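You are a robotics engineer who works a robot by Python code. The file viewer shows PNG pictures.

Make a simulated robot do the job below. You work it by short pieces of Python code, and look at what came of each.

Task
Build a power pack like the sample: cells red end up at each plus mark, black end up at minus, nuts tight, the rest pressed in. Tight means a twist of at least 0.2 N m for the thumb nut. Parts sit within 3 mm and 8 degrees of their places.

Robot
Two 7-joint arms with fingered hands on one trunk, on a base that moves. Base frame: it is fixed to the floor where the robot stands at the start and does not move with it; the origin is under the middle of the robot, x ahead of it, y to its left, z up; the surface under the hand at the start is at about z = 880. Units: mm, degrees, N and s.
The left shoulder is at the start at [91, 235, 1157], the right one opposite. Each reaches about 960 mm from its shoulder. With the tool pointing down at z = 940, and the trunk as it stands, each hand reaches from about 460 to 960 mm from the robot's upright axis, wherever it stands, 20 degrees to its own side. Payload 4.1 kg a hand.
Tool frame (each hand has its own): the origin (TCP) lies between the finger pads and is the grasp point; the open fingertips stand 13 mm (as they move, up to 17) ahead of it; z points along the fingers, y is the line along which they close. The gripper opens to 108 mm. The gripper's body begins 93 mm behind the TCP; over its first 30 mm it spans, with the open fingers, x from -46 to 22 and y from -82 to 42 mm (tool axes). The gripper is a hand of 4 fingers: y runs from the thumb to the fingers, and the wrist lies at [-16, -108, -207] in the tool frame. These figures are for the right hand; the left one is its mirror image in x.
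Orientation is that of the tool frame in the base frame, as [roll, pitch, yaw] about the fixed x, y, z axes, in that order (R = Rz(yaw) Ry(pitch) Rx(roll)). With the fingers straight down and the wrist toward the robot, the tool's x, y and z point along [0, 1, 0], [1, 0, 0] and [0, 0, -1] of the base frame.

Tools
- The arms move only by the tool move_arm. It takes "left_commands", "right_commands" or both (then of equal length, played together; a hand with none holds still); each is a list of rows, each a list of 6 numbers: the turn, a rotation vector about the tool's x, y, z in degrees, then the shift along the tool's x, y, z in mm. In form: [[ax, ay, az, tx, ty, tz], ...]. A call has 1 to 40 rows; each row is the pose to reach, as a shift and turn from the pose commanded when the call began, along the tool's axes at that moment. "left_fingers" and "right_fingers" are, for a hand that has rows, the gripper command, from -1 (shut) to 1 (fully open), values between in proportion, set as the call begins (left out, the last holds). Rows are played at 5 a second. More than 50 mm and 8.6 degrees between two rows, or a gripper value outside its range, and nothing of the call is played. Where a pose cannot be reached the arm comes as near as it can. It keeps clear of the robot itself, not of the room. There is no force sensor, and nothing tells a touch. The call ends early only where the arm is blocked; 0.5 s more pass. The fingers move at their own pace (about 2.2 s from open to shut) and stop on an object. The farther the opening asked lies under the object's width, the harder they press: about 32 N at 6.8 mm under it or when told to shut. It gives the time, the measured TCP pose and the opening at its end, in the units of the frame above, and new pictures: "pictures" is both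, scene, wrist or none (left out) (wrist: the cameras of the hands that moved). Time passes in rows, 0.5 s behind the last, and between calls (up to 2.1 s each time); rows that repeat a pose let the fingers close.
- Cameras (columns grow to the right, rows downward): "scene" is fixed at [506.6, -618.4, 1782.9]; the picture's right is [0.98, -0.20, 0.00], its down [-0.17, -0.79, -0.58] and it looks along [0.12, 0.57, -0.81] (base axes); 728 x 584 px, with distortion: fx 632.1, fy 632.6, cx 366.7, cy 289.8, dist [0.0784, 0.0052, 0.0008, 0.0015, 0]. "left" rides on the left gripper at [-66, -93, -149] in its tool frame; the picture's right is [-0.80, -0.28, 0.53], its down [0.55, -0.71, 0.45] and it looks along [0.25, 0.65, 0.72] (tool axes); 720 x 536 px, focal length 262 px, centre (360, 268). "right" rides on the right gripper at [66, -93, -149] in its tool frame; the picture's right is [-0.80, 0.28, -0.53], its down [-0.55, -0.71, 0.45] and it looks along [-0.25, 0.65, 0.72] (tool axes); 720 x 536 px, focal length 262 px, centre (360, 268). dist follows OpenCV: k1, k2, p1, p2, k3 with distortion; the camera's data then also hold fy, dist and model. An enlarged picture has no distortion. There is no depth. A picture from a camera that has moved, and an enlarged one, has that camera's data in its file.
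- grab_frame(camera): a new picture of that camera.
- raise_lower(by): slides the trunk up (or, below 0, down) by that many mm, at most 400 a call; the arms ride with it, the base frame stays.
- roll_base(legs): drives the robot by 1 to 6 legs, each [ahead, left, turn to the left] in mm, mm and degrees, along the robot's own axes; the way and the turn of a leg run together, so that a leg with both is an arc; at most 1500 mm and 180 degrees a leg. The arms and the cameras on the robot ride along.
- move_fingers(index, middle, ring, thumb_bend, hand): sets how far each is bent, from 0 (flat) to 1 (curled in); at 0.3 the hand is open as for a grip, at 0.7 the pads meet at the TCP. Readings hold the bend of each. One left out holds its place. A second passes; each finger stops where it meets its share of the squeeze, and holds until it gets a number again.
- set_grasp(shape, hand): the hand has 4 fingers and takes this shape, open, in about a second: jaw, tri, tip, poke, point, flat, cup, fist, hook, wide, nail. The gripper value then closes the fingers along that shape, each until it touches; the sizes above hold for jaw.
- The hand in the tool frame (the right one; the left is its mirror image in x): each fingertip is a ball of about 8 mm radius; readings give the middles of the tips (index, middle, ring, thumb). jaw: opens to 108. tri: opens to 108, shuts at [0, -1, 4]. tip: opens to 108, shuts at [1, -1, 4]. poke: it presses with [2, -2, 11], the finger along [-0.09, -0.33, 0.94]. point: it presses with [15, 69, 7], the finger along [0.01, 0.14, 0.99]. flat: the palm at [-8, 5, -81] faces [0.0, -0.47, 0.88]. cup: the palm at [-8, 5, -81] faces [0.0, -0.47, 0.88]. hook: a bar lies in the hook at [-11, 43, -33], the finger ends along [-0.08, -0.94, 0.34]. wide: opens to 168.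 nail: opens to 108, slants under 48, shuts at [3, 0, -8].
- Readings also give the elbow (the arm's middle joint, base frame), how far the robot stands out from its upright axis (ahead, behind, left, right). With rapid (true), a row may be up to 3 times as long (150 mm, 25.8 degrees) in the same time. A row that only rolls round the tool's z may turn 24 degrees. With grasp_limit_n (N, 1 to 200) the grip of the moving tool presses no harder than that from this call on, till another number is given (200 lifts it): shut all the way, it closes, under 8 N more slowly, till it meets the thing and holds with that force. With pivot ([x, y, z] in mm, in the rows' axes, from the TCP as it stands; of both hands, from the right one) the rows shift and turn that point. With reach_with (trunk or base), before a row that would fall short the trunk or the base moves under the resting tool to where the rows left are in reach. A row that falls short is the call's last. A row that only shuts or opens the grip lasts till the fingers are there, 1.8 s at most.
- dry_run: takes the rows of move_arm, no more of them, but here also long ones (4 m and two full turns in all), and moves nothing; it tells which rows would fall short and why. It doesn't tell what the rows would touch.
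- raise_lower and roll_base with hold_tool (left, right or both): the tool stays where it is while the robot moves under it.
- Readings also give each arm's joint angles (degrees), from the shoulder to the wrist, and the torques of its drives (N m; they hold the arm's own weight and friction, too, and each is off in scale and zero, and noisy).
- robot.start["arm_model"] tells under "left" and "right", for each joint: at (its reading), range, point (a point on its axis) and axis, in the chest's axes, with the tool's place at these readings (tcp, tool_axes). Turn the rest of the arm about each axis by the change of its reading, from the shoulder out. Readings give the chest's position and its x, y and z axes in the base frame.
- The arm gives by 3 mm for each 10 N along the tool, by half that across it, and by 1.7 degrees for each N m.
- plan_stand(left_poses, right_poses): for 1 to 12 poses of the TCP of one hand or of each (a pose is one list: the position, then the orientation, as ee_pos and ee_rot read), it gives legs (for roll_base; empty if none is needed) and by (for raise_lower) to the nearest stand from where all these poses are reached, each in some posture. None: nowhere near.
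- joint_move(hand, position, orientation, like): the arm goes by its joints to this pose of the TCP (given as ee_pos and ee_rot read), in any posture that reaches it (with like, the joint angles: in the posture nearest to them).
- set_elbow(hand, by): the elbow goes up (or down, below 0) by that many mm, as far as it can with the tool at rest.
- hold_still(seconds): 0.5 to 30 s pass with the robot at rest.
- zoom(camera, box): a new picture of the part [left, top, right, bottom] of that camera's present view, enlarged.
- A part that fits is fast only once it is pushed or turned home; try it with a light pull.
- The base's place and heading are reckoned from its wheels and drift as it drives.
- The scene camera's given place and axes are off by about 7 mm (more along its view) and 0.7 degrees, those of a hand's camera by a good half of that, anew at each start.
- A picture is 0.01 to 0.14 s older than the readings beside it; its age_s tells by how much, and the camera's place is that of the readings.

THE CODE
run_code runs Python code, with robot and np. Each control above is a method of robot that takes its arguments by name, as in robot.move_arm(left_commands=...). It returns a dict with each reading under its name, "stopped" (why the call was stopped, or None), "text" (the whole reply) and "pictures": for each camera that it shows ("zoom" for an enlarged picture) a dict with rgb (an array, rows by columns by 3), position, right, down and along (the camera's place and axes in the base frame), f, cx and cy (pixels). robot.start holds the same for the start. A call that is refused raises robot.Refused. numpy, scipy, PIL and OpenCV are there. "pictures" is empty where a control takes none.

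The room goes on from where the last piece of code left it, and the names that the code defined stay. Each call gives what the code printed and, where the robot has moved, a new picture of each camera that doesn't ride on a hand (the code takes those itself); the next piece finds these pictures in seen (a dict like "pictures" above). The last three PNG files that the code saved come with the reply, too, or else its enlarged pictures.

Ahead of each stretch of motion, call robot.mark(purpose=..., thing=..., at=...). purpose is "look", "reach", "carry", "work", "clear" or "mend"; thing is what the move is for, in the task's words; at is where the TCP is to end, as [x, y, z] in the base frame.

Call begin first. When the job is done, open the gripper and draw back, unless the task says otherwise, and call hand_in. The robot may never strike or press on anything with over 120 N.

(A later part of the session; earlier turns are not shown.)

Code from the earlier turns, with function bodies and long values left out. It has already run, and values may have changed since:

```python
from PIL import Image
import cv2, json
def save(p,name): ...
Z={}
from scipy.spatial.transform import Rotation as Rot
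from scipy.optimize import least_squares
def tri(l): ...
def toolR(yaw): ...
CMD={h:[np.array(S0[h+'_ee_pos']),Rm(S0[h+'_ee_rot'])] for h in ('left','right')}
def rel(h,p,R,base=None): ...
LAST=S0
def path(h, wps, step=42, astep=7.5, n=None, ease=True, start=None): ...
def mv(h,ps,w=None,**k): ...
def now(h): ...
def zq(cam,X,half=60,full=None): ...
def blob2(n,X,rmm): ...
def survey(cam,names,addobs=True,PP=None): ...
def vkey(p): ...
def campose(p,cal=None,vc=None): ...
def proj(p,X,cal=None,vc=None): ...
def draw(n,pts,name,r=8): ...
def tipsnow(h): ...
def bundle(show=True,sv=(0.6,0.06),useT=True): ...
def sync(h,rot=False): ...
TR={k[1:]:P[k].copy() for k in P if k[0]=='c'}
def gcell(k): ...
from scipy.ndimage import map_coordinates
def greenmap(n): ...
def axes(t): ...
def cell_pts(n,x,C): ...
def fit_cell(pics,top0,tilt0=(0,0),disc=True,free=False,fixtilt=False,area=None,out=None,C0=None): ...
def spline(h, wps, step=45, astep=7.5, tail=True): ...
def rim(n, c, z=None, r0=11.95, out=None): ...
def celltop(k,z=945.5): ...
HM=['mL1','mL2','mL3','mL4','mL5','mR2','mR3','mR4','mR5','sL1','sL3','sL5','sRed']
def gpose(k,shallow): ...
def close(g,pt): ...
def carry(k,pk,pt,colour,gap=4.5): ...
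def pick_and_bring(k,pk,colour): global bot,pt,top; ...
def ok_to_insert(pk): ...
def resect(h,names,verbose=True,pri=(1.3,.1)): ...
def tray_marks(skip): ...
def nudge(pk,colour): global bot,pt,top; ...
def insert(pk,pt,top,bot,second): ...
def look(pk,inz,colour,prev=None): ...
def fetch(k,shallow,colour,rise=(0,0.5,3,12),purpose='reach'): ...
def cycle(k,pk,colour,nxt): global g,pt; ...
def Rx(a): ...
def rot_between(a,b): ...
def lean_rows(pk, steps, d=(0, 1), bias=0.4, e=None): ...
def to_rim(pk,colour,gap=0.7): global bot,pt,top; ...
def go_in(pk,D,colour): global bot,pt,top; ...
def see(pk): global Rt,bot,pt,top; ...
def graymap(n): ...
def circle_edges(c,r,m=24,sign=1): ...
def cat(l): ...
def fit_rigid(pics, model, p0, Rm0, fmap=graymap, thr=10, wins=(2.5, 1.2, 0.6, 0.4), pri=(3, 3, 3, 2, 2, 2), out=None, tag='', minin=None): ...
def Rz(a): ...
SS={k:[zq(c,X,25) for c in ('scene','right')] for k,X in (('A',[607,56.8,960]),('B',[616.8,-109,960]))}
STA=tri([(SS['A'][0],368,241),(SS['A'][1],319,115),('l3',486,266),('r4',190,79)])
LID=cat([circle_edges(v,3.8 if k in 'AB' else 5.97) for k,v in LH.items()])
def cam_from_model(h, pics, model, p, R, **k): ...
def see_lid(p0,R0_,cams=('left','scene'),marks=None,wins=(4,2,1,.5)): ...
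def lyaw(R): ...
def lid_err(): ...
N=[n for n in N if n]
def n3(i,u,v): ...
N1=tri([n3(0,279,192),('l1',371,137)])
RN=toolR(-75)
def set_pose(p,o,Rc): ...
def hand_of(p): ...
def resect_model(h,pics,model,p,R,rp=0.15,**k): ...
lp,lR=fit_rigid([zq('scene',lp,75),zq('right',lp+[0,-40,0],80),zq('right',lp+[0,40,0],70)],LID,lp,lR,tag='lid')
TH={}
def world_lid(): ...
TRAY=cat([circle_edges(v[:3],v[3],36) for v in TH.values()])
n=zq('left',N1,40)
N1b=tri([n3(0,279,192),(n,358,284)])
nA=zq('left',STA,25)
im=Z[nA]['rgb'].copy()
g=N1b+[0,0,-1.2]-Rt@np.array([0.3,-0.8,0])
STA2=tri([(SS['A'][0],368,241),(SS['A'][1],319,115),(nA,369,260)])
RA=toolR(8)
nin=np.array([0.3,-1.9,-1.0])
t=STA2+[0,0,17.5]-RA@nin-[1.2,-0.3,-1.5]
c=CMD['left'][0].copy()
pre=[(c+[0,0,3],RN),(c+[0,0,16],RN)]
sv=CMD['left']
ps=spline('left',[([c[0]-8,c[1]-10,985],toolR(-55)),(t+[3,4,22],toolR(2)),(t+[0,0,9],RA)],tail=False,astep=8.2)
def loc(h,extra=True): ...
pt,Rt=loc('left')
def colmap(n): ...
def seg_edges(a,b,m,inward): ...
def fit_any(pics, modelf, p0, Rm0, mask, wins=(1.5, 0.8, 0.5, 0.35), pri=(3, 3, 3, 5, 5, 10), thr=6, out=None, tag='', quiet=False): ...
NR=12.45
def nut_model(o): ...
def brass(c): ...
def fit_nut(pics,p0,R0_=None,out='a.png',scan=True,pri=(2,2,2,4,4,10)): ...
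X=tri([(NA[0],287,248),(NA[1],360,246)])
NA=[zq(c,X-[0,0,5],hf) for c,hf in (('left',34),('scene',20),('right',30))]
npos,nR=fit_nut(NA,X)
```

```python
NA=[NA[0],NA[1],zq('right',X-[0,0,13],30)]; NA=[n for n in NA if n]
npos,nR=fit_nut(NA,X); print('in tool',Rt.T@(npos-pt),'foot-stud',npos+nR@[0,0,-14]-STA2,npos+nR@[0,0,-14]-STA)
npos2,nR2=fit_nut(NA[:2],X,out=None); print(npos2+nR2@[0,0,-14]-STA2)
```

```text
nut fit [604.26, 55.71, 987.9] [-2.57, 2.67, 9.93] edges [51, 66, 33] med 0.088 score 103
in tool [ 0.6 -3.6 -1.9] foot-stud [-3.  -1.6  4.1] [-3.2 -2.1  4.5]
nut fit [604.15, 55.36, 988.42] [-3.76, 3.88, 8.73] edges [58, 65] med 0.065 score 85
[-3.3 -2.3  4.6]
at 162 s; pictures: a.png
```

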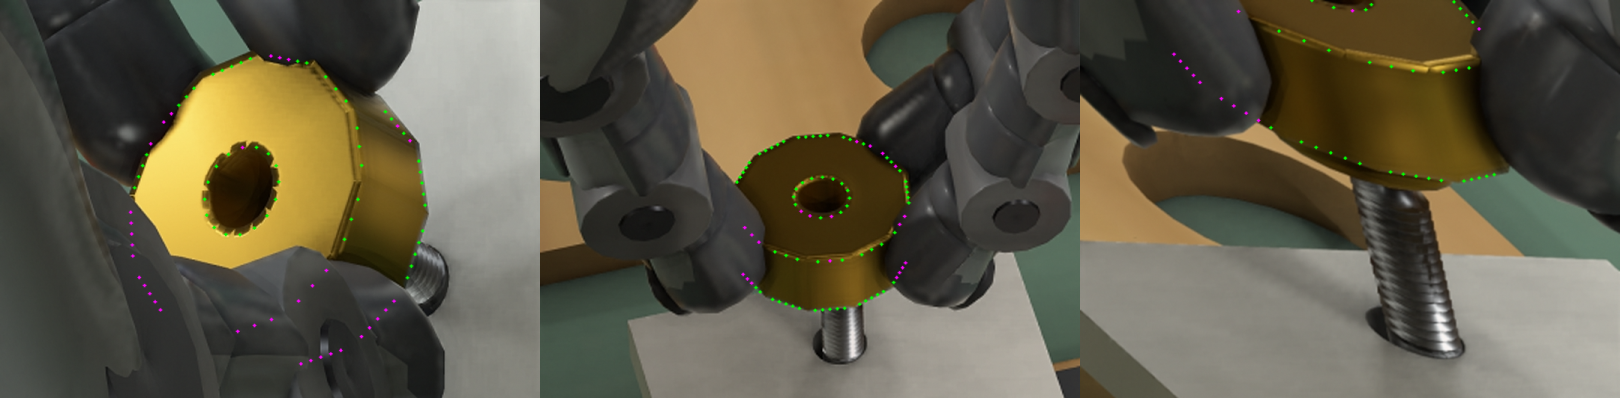

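```python
NT=10.0
def nut_model(o):
    E=[]; V=[np.array([np.cos(a),np.sin(a),0]) for a in np.radians(np.arange(13)*30.)]
    for a,b in zip(V,V[1:]):
        m=(a+b)/np.linalg.norm(a+b)
        if m@o<NR*.966-1: E.append(seg_edges(a*(NR-.15)-[0,0,.15],b*(NR-.15)-[0,0,.15],6,-m))
        elif m@o>0.25*np.linalg.norm(o[:2]):
            E.append(seg_edges(a*(NR-.15)-[0,0,NT-.15],b*(NR-.15)-[0,0,NT-.15],6,np.array([0,0,1.])))
            E.append(seg_edges(a*(NR-.25)-[0,0,.2],b*(NR-.25)-[0,0,.2],4,-m))
    E.append(circle_edges([0,0,0],3.85,12))
    return cat(E)
res=[]
for NR in (11.8,12.0,12.2,12.45):
    for NT in (9.0,9.5,10.0):
        r=max((fit_any(N[2:5],nut_model,np.array([827.3,-96.3,967.1]),Rz(a),brass,quiet=True,wins=(1,.6,.4)) for a in (0,10,20)),key=lambda t:t[2])
        res.append((r[2],NR,NT)); print(NR,NT,round(r[2]),r[0],Rot.from_matrix(r[1]).as_euler('xyz',degrees=True))
_,NR,NT=max(res)
fit_nut(N[2:5],np.array([827.3,-96.3,967.1]),out='b.png')
npos,nR=fit_nut(NA,X); print('in tool',Rt.T@(npos-pt),'foot-stud',npos+nR@[0,0,-14]-STA2)
```

```text
11.8 9.0 133 [826.9 -96.4 967.4] [ 0.6 -1.5  2.2]
11.8 9.5 133 [826.9 -96.4 967.4] [ 0.6 -1.5  2.3]
11.8 10.0 133 [826.8 -96.4 967.4] [ 0.7 -1.5  2.1]
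12.0 9.0 136 [827.1 -96.3 967.3] [ 0.3 -1.   5.7]
12.0 9.5 140 [827.  -96.4 967.4] [ 0.4 -0.9  5.9]
12.0 10.0 140 [827.  -96.5 967.3] [ 0.4 -0.9  1.9]
12.2 9.0 143 [827.5 -96.1 967.1] [ 0.3 -0.5  2. ]
12.2 9.5 136 [827.4 -96.2 967.1] [ 0.3 -0.4  1.6]
12.2 10.0 138 [827.3 -96.3 967.1] [ 0.4 -0.6  1.9]
12.45 9.0 167 [827.4 -96.2 967.2] [0.3 0.4 3.3]
12.45 9.5 166 [827.4 -96.2 967.2] [0.3 0.4 2.5]
12.45 10.0 181 [827.4 -96.2 967.1] [0.4 0.3 2.8]
nut fit [827.45, -96.22, 967.09] [0.31, 0.34, 3.91] edges [89, 82, 83] med 0.061 score 192
nut fit [604.27, 55.75, 987.89] [-2.53, 2.71, 8.82] edges [56, 72, 38] med 0.08 score 117
in tool [ 0.6 -3.6 -1.9] foot-stud [-3.  -1.6  4. ]
at 162 s; pictures: b.png, a.png
```

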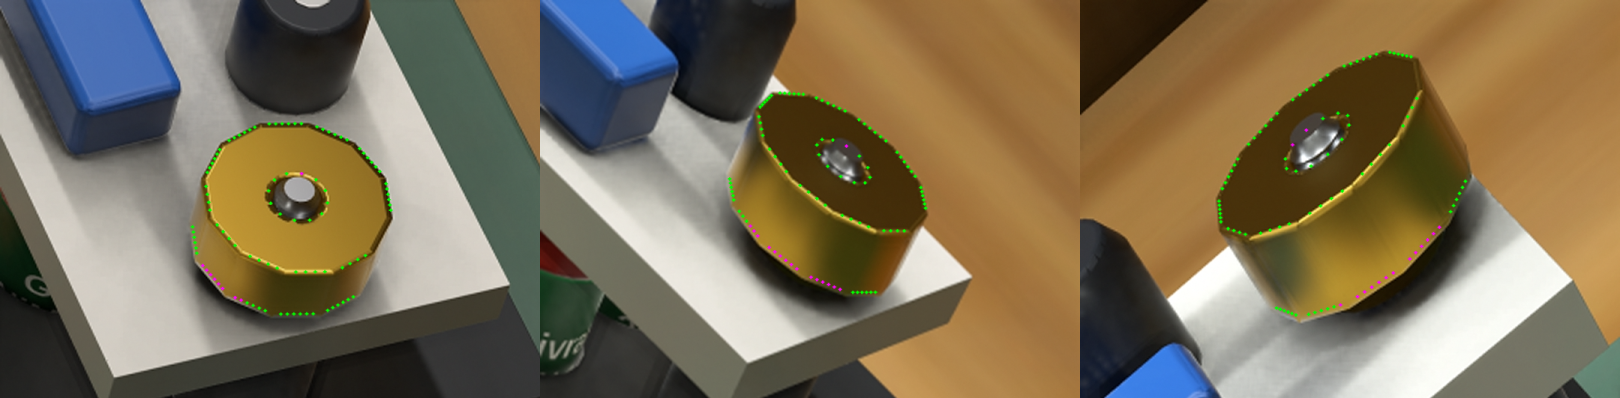

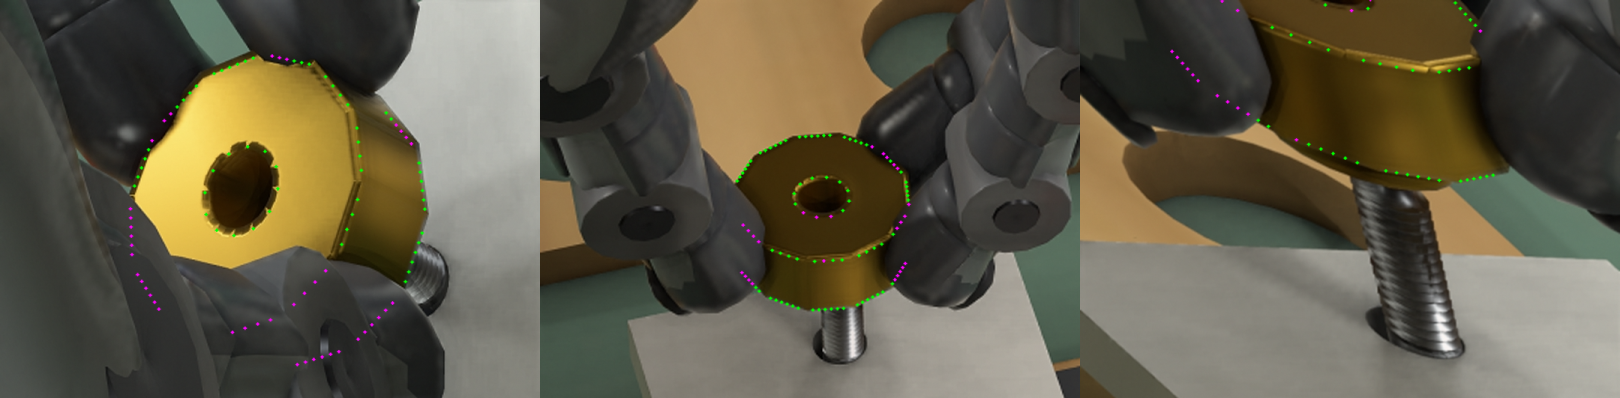

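```python
NR=12.55; NT=10.2
def refit(pics,p,R,out='a.png'):
    best=None
    for dt in ((0,0,0),(2,0,0),(-2,0,0),(0,2,0),(0,-2,0),(0,0,5),(0,0,-5)):
        r=fit_any(pics,nut_model,p,Rot.from_rotvec(np.radians(dt)).as_matrix()@R,brass,quiet=True,wins=(1.2,.7,.45,.35),pri=(2,2,2,6,6,10))
        if best is None or r[2]>best[2]: best=r
    return fit_any(pics,nut_model,best[0],best[1],brass,out=out,tag='nut',wins=(.6,.4,.3),pri=(2,2,2,6,6,10))[:2]
refit(N[2:5],np.array([827.4,-96.2,967.1]),Rz(3.5),out=None)
npos,nR=refit(NA,npos,nR,out='b.png'); print(npos+nR@[0,0,-14]-STA2)
UP=lR[:,2]
Q=rot_between(nR[:,2],UP); foot=npos+nR@[0,0,-14]; want=STA2+[0.05,0.15,1.6]
t=want-Q@(foot-pt)-(pt-CMD['left'][0]); RA=Q@CMD['left'][1]; nin=Rt.T@(npos-pt); nRin=Rt.T@nR
mv('left',path('left',[(t,RA)],n=3))
def see_nut(h,z_off=5,cams=None,out='a.png'):
    global pt,Rt,npos,nR,NA
    pt,Rt=loc(h); X=pt+Rt@nin; o='right' if h=='left' else 'left'
    cams=cams or (h,'scene',o)
    if o in cams: 
        if o=='right': resect('right',HM+['sBlk'],verbose=False)
        else: loc('left')
    NA=[zq(c,X-[0,0,z_off if c!=o else 12],{h:34,'scene':20,o:30}[c]) for c in cams]; NA=[n for n in NA if n]
    npos,nR=refit(NA,X,Rt@nRin,out=out); print('in tool',Rt.T@(npos-pt))
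see_nut('left'); print('foot-stud',npos+nR@[0,0,-14]-STA2)
```

```text
nut fit [827.35, -96.21, 967.14] [0.29, 0.62, 3.49] edges [98, 87, 91] med 0.047 score 213
nut fit [604.31, 55.93, 987.86] [-3.38, 3.26, 8.9] edges [56, 73, 39] med 0.074 score 121
[-3.  -1.6  4. ]
left t 162.9 pos [612.9  58.2 985.3] err [ 2.9  0.4 -0.3] rot [177.0, -3.8, 98.0] rerr [-0.03, 0.07, -0.07] w 14.4 tips [[-8.7, 11.1, 3.9], [9.2, 13.5, 3.9], [27.2, -4.8, -70.8], [1.1, -19.4, 2.6]]
 fit [613.02, 57.55, 986.02] [-0.21, -0.02, -0.14] edges [152, 120] med 0.061
left tcp [611.7  57.5 984.3] [177.15, -4.01, 98.02] given [612.3  57.5 985.1] arm [ 1.7 -0.3 -1.4]
nut fit [607.64, 57.54, 986.03] [0.09, -0.09, 9.72] edges [62, 68, 41] med 0.072 score 119
in tool [ 0.7 -3.9 -1.9]
foot-stud [1.  0.9 2.2]
at 163 s; pictures: scene, b.png, a.png
```

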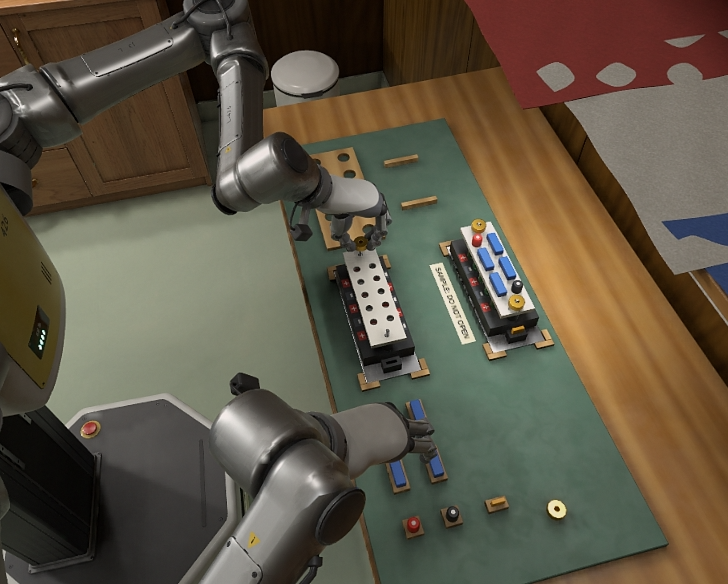

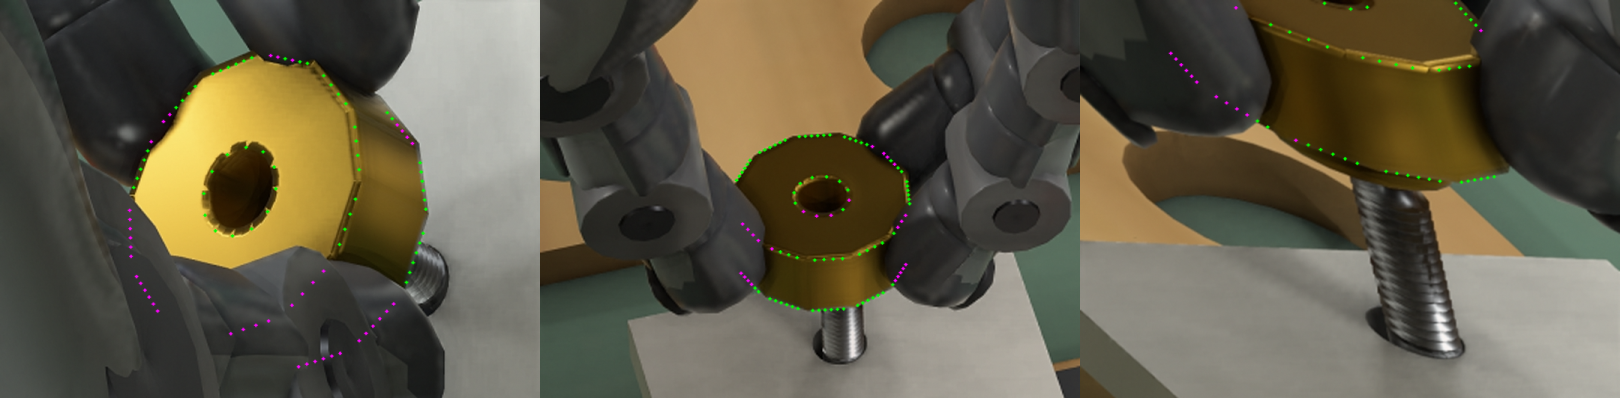

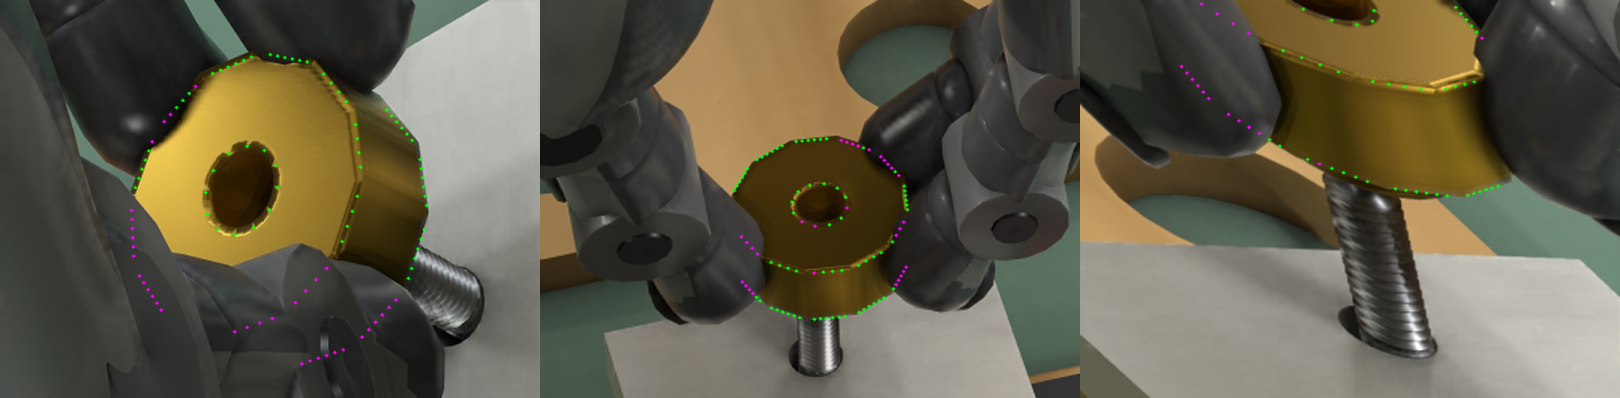

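```python
def cyl_sil(o,r,z0,z1,m=10):
    d=np.r_[o[:2],0]; D=np.linalg.norm(d); d/=D; s=np.cross([0,0,1.],d); E=[]
    for sg in (1,-1): E.append(seg_edges(sg*s*r+[0,0,z0],sg*s*r+[0,0,z1],m,-sg*s))
    return cat(E)
def anyc(c): return np.ones(c.shape[:-1],bool)
def stud_axis(pics,X,z0=0.5,z1=7,out='b.png'):
    def f(o): return cyl_sil(o,2.93,z0,z1)
    p,R,_=fit_any(pics,f,np.r_[X[:2],953.4],lR,lambda c:c.max(-1)-c.min(-1)<40,wins=(1,.6,.4),pri=(1,1,.001,.001,.001,.001),out=out,tag='stud',thr=25); return p
sa=stud_axis([zq(c,np.r_[STA2[:2],958],h) for c,h in (('left',22),('scene',12),('right',16))],STA2); print(sa+UP*16)
```

```text
stud fit [606.74, 56.73, 953.4] [0.38, 0.16, 3.58] edges [14, 20, 20] med 0.057 score 42
[606.8  56.6 969.4]
at 163 s; pictures: b.png
```

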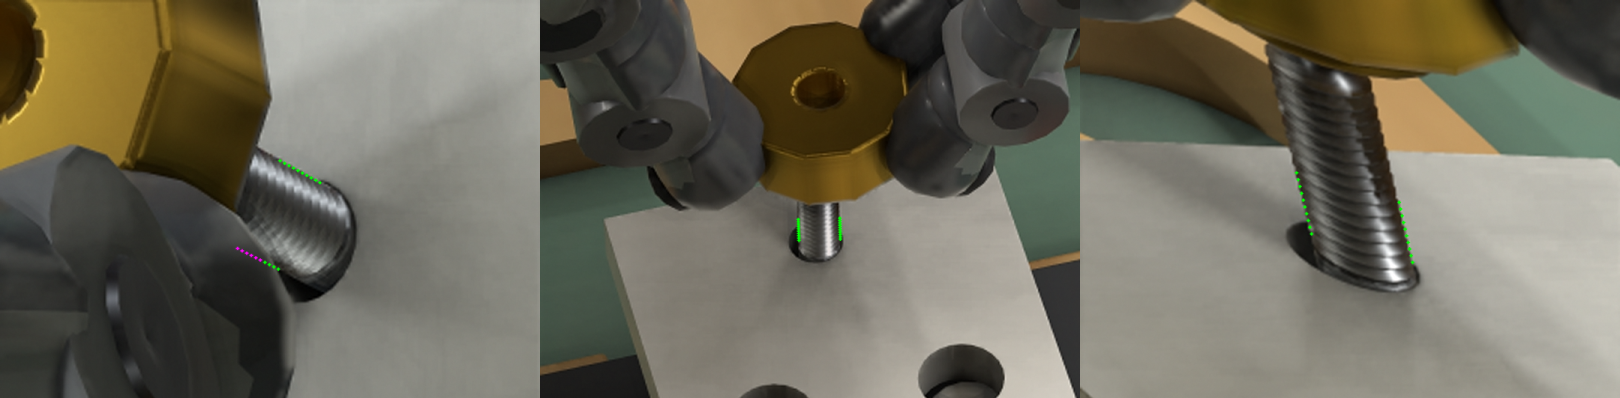

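```python
SA=np.array([606.8,56.6,969.7]); nin=Rt.T@(npos-pt); nRin=Rt.T@nR
c=CMD['left'][0]+[-0.8,-0.9,0]
mv('left',[(c-[0,0,d],RA) for d in (0.2,1.5,3,5.2)])
see_nut('left'); print('foot-stud',npos+nR@[0,0,-14]-SA)
```

```text
left t 164.2 pos [609.9  56.5 978.7] err [ 0.7 -0.4 -1.7] rot [177.1, -3.7, 98.1] rerr [-0.14, 0.16, 0.04] w 15.9 tips [[-8.7, 11.1, 3.9], [9.7, 14.1, 3.9], [27.2, -4.8, -70.8], [1.2, -20.1, 2.8]]
 fit [611.43, 57.48, 979.86] [-0.24, -0.14, -0.04] edges [144, 122] med 0.061
left tcp [610.4  56.3 978. ] [177.18, -4.0, 98.01] given [610.9  56.9 978.9] arm [ 1.2 -0.6 -2.5]
nut fit [606.17, 56.64, 979.66] [-0.46, 0.75, 10.53] edges [65, 71, 60] med 0.096 score 133
in tool [ 1.  -4.  -1.8]
foot-stud [-0.8 -0.1 -4. ]
at 164 s; pictures: scene, a.png
```

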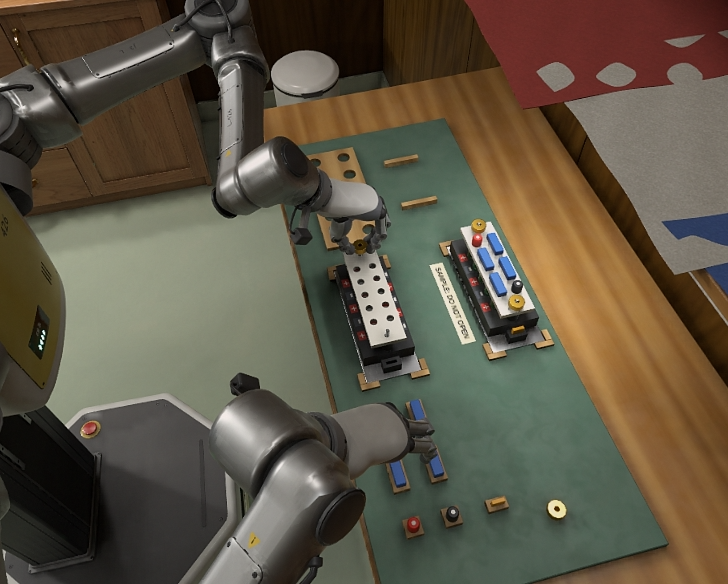

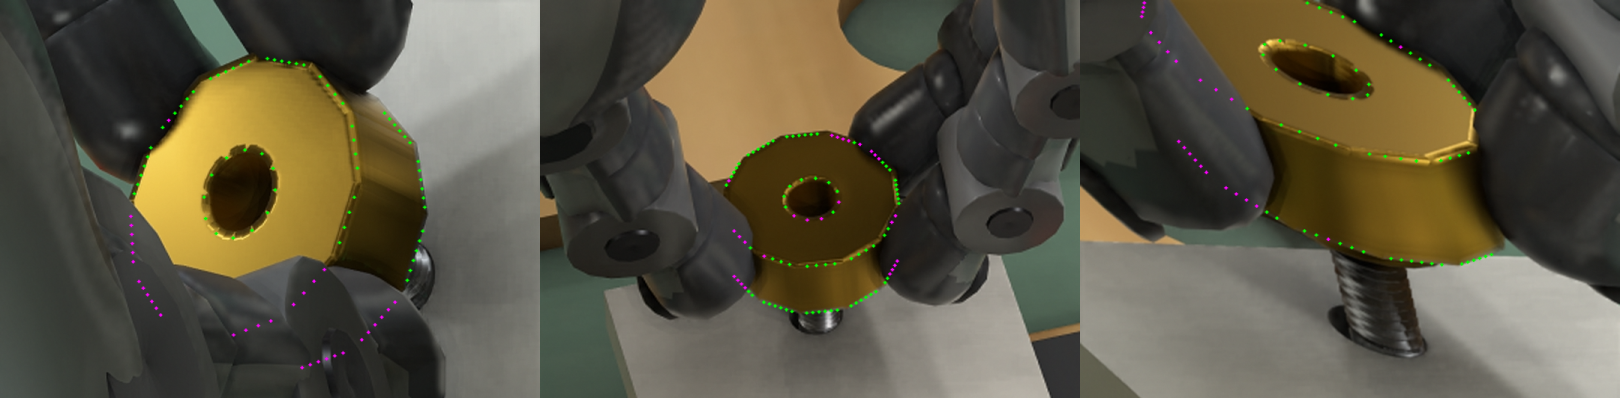

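```python
c=CMD['left'][0]+[0.5,0.1,0]
mv('left',[(c-[0,0,d],RA) for d in (1.2,2.6,4.0)])
see_nut('left'); print('foot-stud',npos+nR@[0,0,-14]-SA); print(LAST['text'])
```

```text
left t 165.3 pos [611.   56.1 977. ] err [ 1.3 -0.9  0.6] rot [177.1, -3.7, 98.1] rerr [-0.14, 0.16, 0.04] w 16.4 tips [[-8.7, 11.1, 3.9], [9.0, 14.1, 3.8], [27.2, -4.8, -70.8], [1.2, -20.1, 2.8]]
 fit [611.63, 57.18, 978.97] [-0.12, -0.24, -0.08] edges [143, 119] med 0.059
left tcp [610.7  56.8 975.1] [177.2, -3.95, 97.96] given [611.2  57.  977.1] arm [ 1.  -0.1 -1.3]
nut fit [606.27, 56.79, 977.13] [1.66, 0.68, 11.54] edges [63, 69, 59] med 0.066 score 142
in tool [ 0.7 -4.3 -2.2]
foot-stud [-0.8  0.6 -6.6]
t: 165.3
left_ee_pos: [611.0, 56.1, 977.0]
left_ee_rot: [177.1, -3.7, 98.1]
left_gripper_width: 16.4
left_shape: tri
left_bend: [0.67, 0.66, 1.0, 0.61]
left_fingertips: [[-8.7, 11.1, 3.9], [9.0, 14.1, 3.8], [27.2, -4.8, -70.8], [1.2, -20.1, 2.8]]
left_joint angles: [87.5, 45.7, -80.0, 125.0, 53.3, -95.3, 104.3]
left_joint torques: [14.89, 6.79, 9.09, -0.22, -1.15, -0.25, 0.1]
left_elbow: [443.0, 383.4, 1187.6]
right_ee_pos: [544.4, -331.3, 1049.8]
right_ee_rot: [-179.9, -0.1, 105.2]
right_gripper_width: 107.6
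right_shape: jaw
right_bend: [0.3, 0.3, 0.3, 0.3]
right_fingertips: [[8.5, 60.8, 4.2], [-10.7, 62.4, 4.1], [-28.1, 61.7, -0.3], [-6.8, -60.9, 2.4]]
right_joint angles: [44.1, 83.6, -18.5, 111.9, -96.1, 77.2, -156.8]
right_joint torques: [13.86, 14.24, 8.43, -1.49, 0.59, -0.79, -0.01]
right_elbow: [219.7, -596.6, 1151.1]
left joints allow a turn about the tool's z of: [260.0, -110.0]
trunk travel left (down, up): [-640.0, 300.0]
robot x, y, heading: [0.2, 0.8, -0.0]
stands out: [665.0, 289.0, 451.0, 674.0]
chest position: [5.1, -2.2, 1133.7]
chest axes: [[1.0, 0.0, -0.0039], [0.0, 1.0, 0.0013], [0.0039, -0.0013, 1.0]]
at 165 s; pictures: scene, a.png
```

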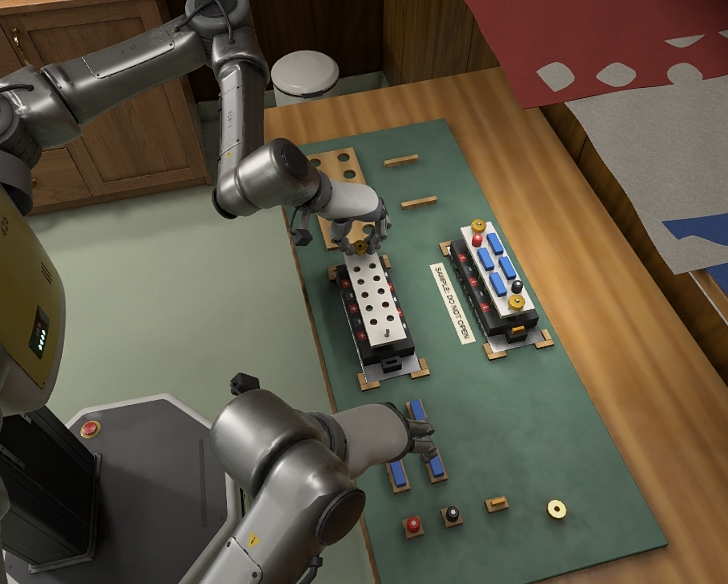

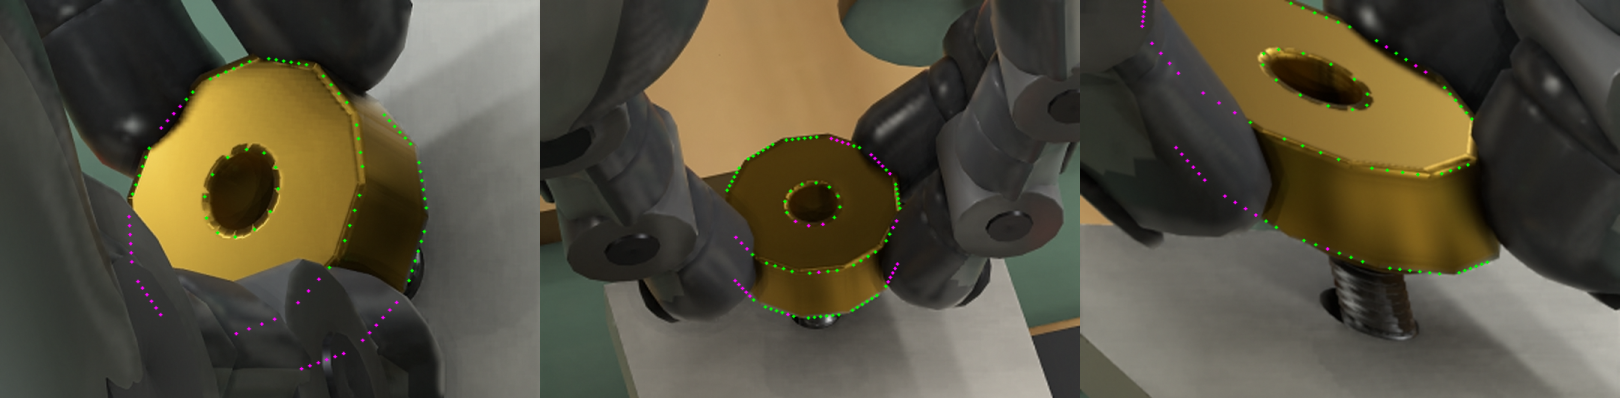

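```python
robot.mark(purpose='work',thing='thumb nut',at=[610.7,56.6,972])
c=CMD['left'][0]+[0.4,-0.2,0]
mv('left',[(c-[0,0,d],RA) for d in (1.5,3.0)])
nin=Rt.T@(npos-pt); nRin=Rt.T@nR
see_nut('left'); print('foot-stud',npos+nR@[0,0,-14]-SA, LAST['left_joint torques'])
```

```text
left t 166.2 pos [610.2  56.2 972.2] err [ 0.1 -0.6 -1.2] rot [177.1, -3.7, 98.1] rerr [-0.14, 0.16, 0.04] w 16.5 tips [[-8.7, 11.1, 3.9], [9.0, 14.1, 3.8], [27.2, -4.8, -70.8], [1.2, -20.1, 2.8]]
 fit [612.32, 55.1, 973.83] [-0.15, -0.04, -0.05] edges [141, 117] med 0.059
left tcp [611.   56.4 971.9] [177.13, -3.93, 97.98] given [611.7  55.8 972.9] arm [ 0.9 -0.4 -1.5]
nut fit [606.85, 56.61, 973.79] [2.16, 0.71, 11.59] edges [61, 76, 59] med 0.066 score 145
in tool [ 0.9 -4.  -2. ]
foot-stud [-0.2  0.5 -9.9] [15.3, 6.81, 9.05, -0.46, -1.12, -0.2, 0.04]
at 166 s; pictures: scene, a.png
```

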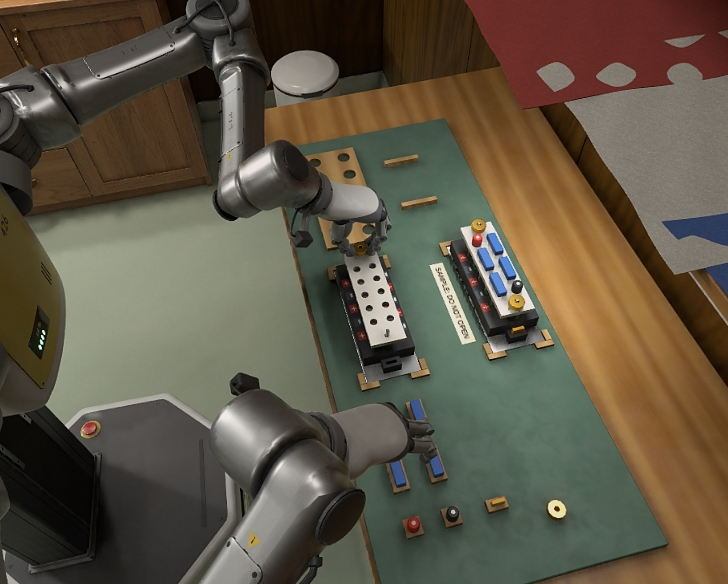

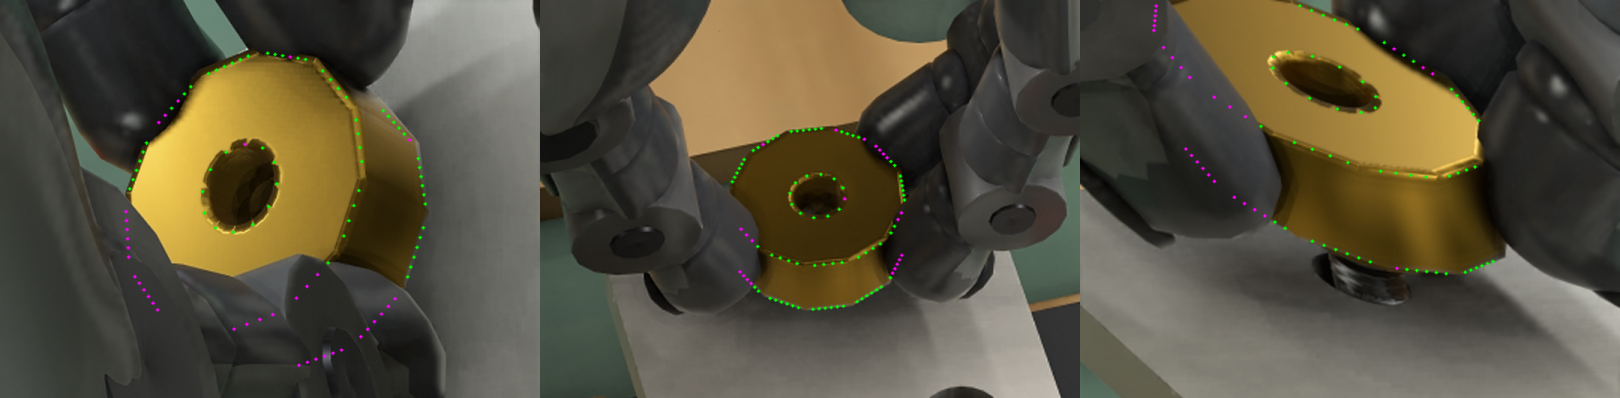

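```python
c=CMD['left'][0].copy()
mv('left',[(c-[0,0,d],RA) for d in (1.5,3.5,5.5)])
nin=Rt.T@(npos-pt); nRin=Rt.T@nR
see_nut('left'); print('foot-stud',npos+nR@[0,0,-14]-SA, LAST['left_joint torques'])
```

```text
left t 167.3 pos [612.   56.4 970.7] err [ 1.9 -0.4  2.8] rot [177.1, -3.6, 98.0] rerr [-0.24, 0.14, -0.06] w 16.1 tips [[-10.3, 9.9, 3.5], [8.7, 12.5, 3.3], [27.2, -4.8, -70.8], [1.2, -20.1, 2.8]]
 fit [610.79, 55.71, 969.97] [-0.17, -0.07, -0.08] edges [137, 114] med 0.059
left tcp [611.3  56.2 969.1] [177.1, -3.92, 97.91] given [611.1  55.9 969.5] arm [ 1.3 -0.6  1.1]
nut fit [606.7, 56.6, 971.59] [1.51, 2.89, 10.29] edges [59, 74, 58] med 0.087 score 140
in tool [ 1.2 -4.4 -2.7]
foot-stud [ -0.9   0.2 -12.1] [14.3, 6.6, 8.03, -1.9, -1.03, -0.06, 0.12]
at 167 s; pictures: scene, a.png
```

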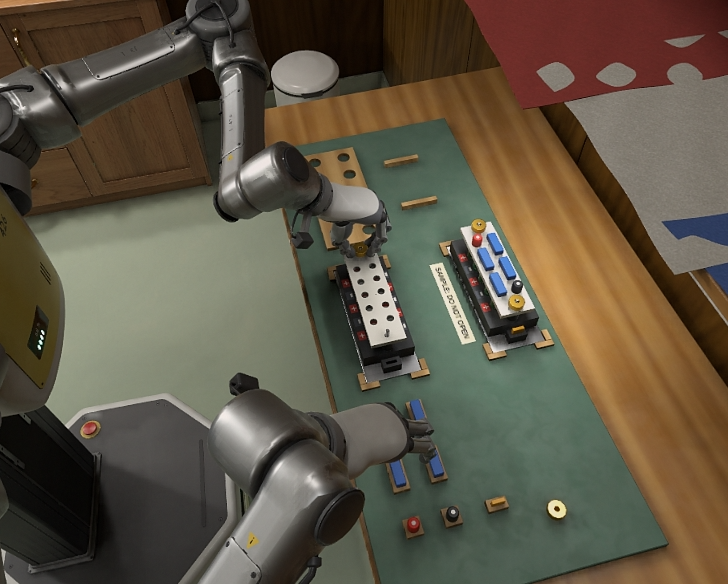

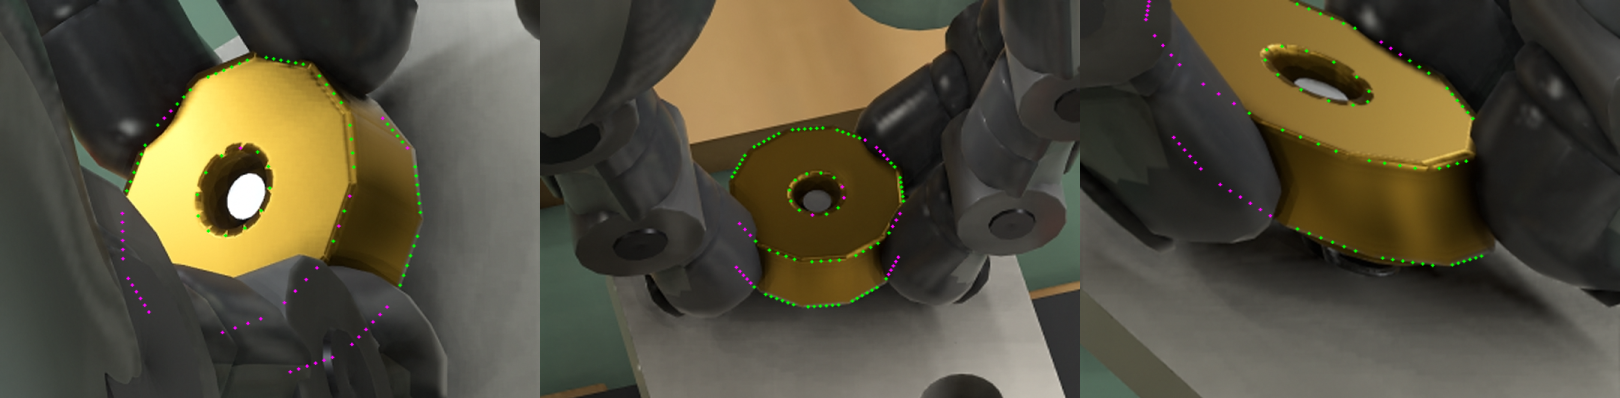

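```python
E0=np.array([1.1,-0.4,-1.6])
def about(h,axis,angs,dz=0,shift=np.zeros(3),e=None):
    e=E0 if e is None else e; p,R=CMD[h]; a=np.r_[axis[:2]-e[:2],0]; out=[]
    for i,an in enumerate(angs):
        f=an/angs[-1]; Q=Rz(an); out.append((a+Q@(p+shift*min(1,(i+1)/2)-a)+[0,0,dz*f],Q@R))
    return out
angs=-np.r_[4,np.linspace(12,154,18),158]
rows=about('left',SA,angs,dz=0.0,shift=np.array([0,0,0.6]))
print(robot.dry_run(left_commands=[rel('left',*q) for q in rows])['text'].split('\n')[0])
robot.mark(purpose='work',thing='thumb nut',at=rows[-1][0].tolist())
mv('left',rows); print(LAST['left_joint angles'],LAST['left_elbow'],LAST['left_joint torques'],LAST['chest position'])
save(robot.grab_frame(camera='left')['pictures']['left'],'l.png')
n=zq('left',npos,40); save(Z[n],'a.png')
```

```text
every row is in reach
left t 171.9 pos [604.3  58.2 970.2] err [2.7 2.6 1.7] rot [177.0, -3.9, -59.7] rerr [-0.03, -0.1, 0.23] w 16.4 tips [[-9.2, 9.4, 3.5], [8.5, 11.6, 2.5], [27.2, -4.8, -70.8], [0.7, -21.1, 2.5]]
[83.7, 39.3, -62.5, 80.6, 129.3, -95.4, -88.3] [453.5, 353.7, 1162.0] [17.06, 3.61, 8.53, 2.77, 1.34, 0.99, 0.0] [5.5, -0.9, 1134.6]
at 172 s; pictures: scene, l.png, a.png
```

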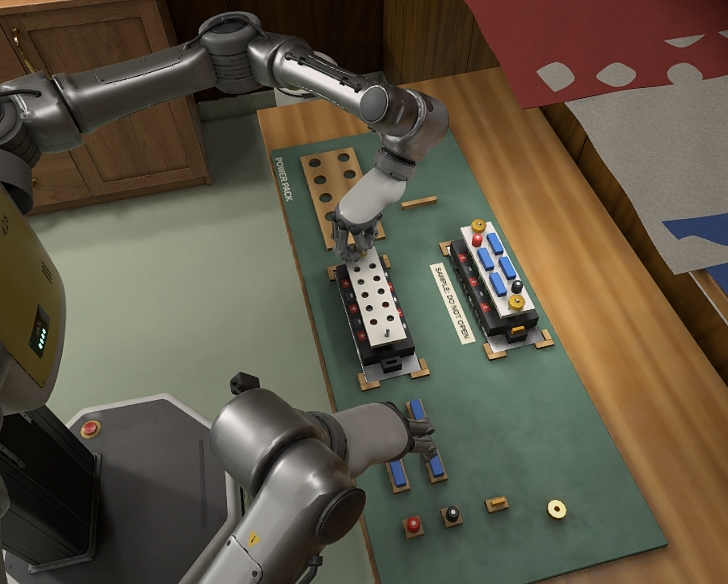

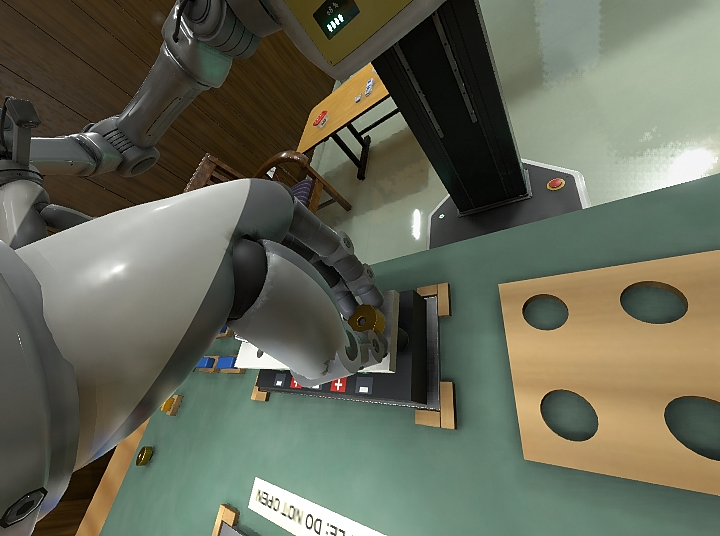

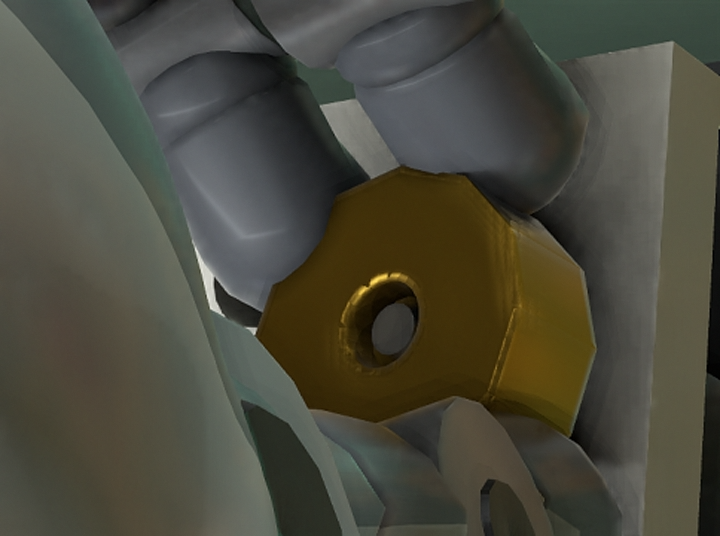

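```python
NIN=np.array([0.5,-2.0,0])
def npose(axis,yaw,z,e=None,nin=None):
    R=toolR(yaw); e=E0 if e is None else e; return (np.r_[axis[:2],z]-R@(NIN if nin is None else nin)-e,R)
def sweep(y0,y1,step=23.5):
    n=int(np.ceil(abs(y1-y0)/step+0.9)); w=np.ones(n); w[0]=w[-1]=.55; return y0+(y1-y0)*np.cumsum(w)/w.sum()
z=969.8
rows=[(CMD['left'][0]+[0,0,1.0],CMD['left'][1])]*2+[npose(SA,-148,z)]+[npose(SA,y,z) for y in sweep(-148,80)]
print(robot.dry_run(left_commands=[rel('left',*q) for q in rows])['text'].split('\n')[0])
robot.mark(purpose='reach',thing='thumb nut',at=rows[-1][0].tolist())
try:
    mv('left',rows,w=36); print(LAST['left_joint angles'],LAST['left_elbow'],LAST['chest position'])
    save(robot.grab_frame(camera='left')['pictures']['left'],'l.png')
except robot.Refused as ex: print('refused',ex)
```

```text
left hand would fall short: row 12, 13, 14 (row 12: joint 6, 7 at its end (1 is at the shoulder); short by 1.0 mm and 66.0 degrees; another posture of the arm reaches the last pose; with reach_with the robot looks for a place from which the rows are in reach)
left t 175.2 pos [606.8  59.4 972.1] err [0.3 0.5 0.7] rot [-180.0, 0.2, 170.2] rerr [-0.03, -0.2, 0.2] w 34.3 tips [[-10.3, 26.7, 5.4], [9.4, 24.7, 4.5], [26.4, -7.8, -59.7], [2.5, -26.5, 3.7]]
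[114.1, 30.8, -104.1, 103.0, 103.2, -96.1, 165.9] [435.3, 246.0, 1323.7] [4.1, -1.8, 1132.8]
at 175 s; pictures: scene, l.png
```

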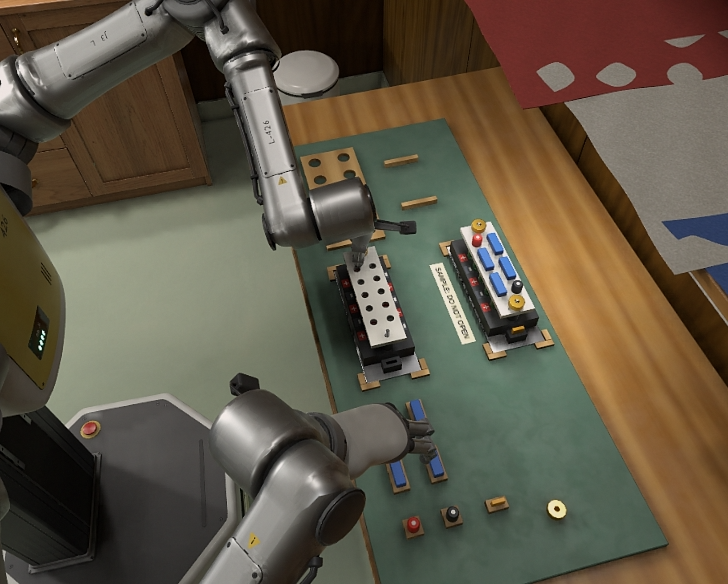

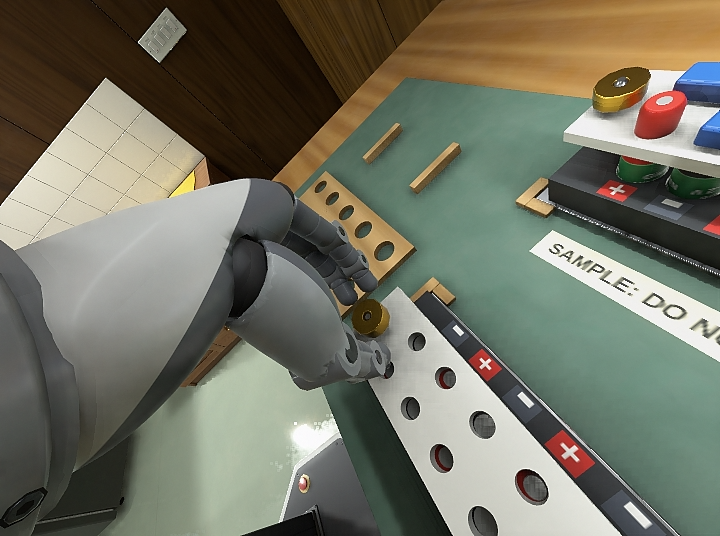

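```python
def nut_state(h,axis,ztop,out='a.png',yaw0=None,resect_first=True):
    if resect_first: pt,Rt=loc(h)
    X=np.r_[axis[:2],ztop]; n=zq(h,X-[0,0,3],30)
    best=max((fit_any([n],nut_model,X+[0,0,dz],lR@Rz(a),brass,quiet=True,wins=(1.5,.8,.45),pri=(.4,.4,2,.5,.5,10)) for a in (0,10,20) for dz in (-1,1)),key=lambda t:t[2])
    p,R,_=fit_any([n],nut_model,best[0],best[1],brass,wins=(.5,.35),pri=(.4,.4,2,.5,.5,10),quiet=True)
    cm=colmap(n); sc=[]; th=np.linspace(0,2*np.pi,40,endpoint=False); ring=np.c_[np.cos(th),np.sin(th),0*th]
    def samp(c,r): q=proj(Z[n],c+r*ring); return np.stack([map_coordinates(cm[...,k],[q[:,1],q[:,0]],order=1) for k in range(3)],-1)
    ds=np.arange(-3,3.5,.05)
    for d in ds:
        c=p+R[:,2]*d; a,b,m=samp(c,1.65),samp(c,2.05),samp(c,0.6); sc.append(np.mean(np.minimum(np.linalg.norm(a-b,axis=1),60))-np.mean(np.linalg.norm(a-m.mean(0),axis=1)))
    d=ds[int(np.argmax(sc))]; im=Z[n]['rgb'].copy()
    for q in list(proj(Z[n],p+R[:,2]*d+1.85*ring[::2]))+list(proj(Z[n],p+nut_model(R.T@(campose(Z[n])[0]-p))[0]@R.T)): cv2.circle(im,tuple(np.round(q).astype(int)),1,(0,255,0),-1)
    if out: Image.fromarray(im).save(out)
    ph=Rot.from_matrix(R).as_euler('xyz',degrees=True)[2]%30
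    print('nut top',p.round(2).tolist(),'phase',round(ph,1),'stud tip above nut',round(d,2)); return p,ph,d
st=nut_state('left',SA,971)
```

```text
fit [609.93, 57.97, 971.08] [-0.56, -0.0, -0.17] edges [95, 58] med 0.047
left tcp [604.   59.7 969.8] [179.51, 0.21, 170.28] given [607.   58.8 970.4] arm [-2.5  0.8 -1.6]
nut top [606.5, 56.3, 971.65] phase 2.9 stud tip above nut -1.4
at 175 s; pictures: a.png
```

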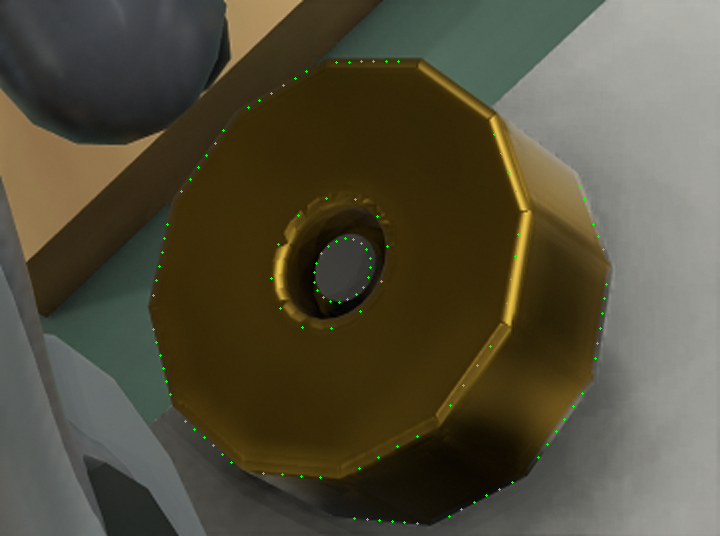

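```python
_=survey('scene',['mL2','mL3','mL4','mL5','mR4','mR5'],addobs=False)
resect('right',['sL1','sL3','sL5','sRed','sBlk','mL5','mL4','mL3'])
lp2,lR2=fit_rigid([zq('scene',lp,75),zq('right',lp+[0,-40,0],80)],LID,lp,lR,tag='lid'); print(lp2-lp)
pt,Rt=resect('left',['sL1','sL3','sRed','mR1','mR2','mR3','mR4','mR5'],pri=(2,.4))
T=pt+np.array(LAST['left_fingertips'])@Rt.T
n=zq('left',pt,45); draw(n,T[[0,1,3]],'a.png',r=7.5); n=zq('scene',pt,30); draw(n,T[[0,1,3]],'b.png',r=7.5)
```

```text
scene mL2 d [ 0.  -0.2 -0. ] area 28
scene mL3 d [-0.  -0.3 -0. ] area 28
mL4 none
scene mL5 d [ 0.  -0.2  0. ] area 28
mR4 none
scene mR5 d [ 0.1 -0.2  0. ] area 29
resect 8 rms 0.16 tcp [ 542.9 -330.6 1051. ] [-179.89, 0.16, 105.21] given [ 543.9 -329.8 1051.9]
lid fit [611.45, -25.79, 953.38] [0.35, 0.2, 3.57] edges [260, 212] med 0.06
[-0.  -0.2  0.2]
resect 6 rms 0.82 tcp [604.1  59.5 969.8] [179.45, 0.4, 170.19] given [607.   58.8 970.4]
at 175 s; pictures: a.png, b.png
```

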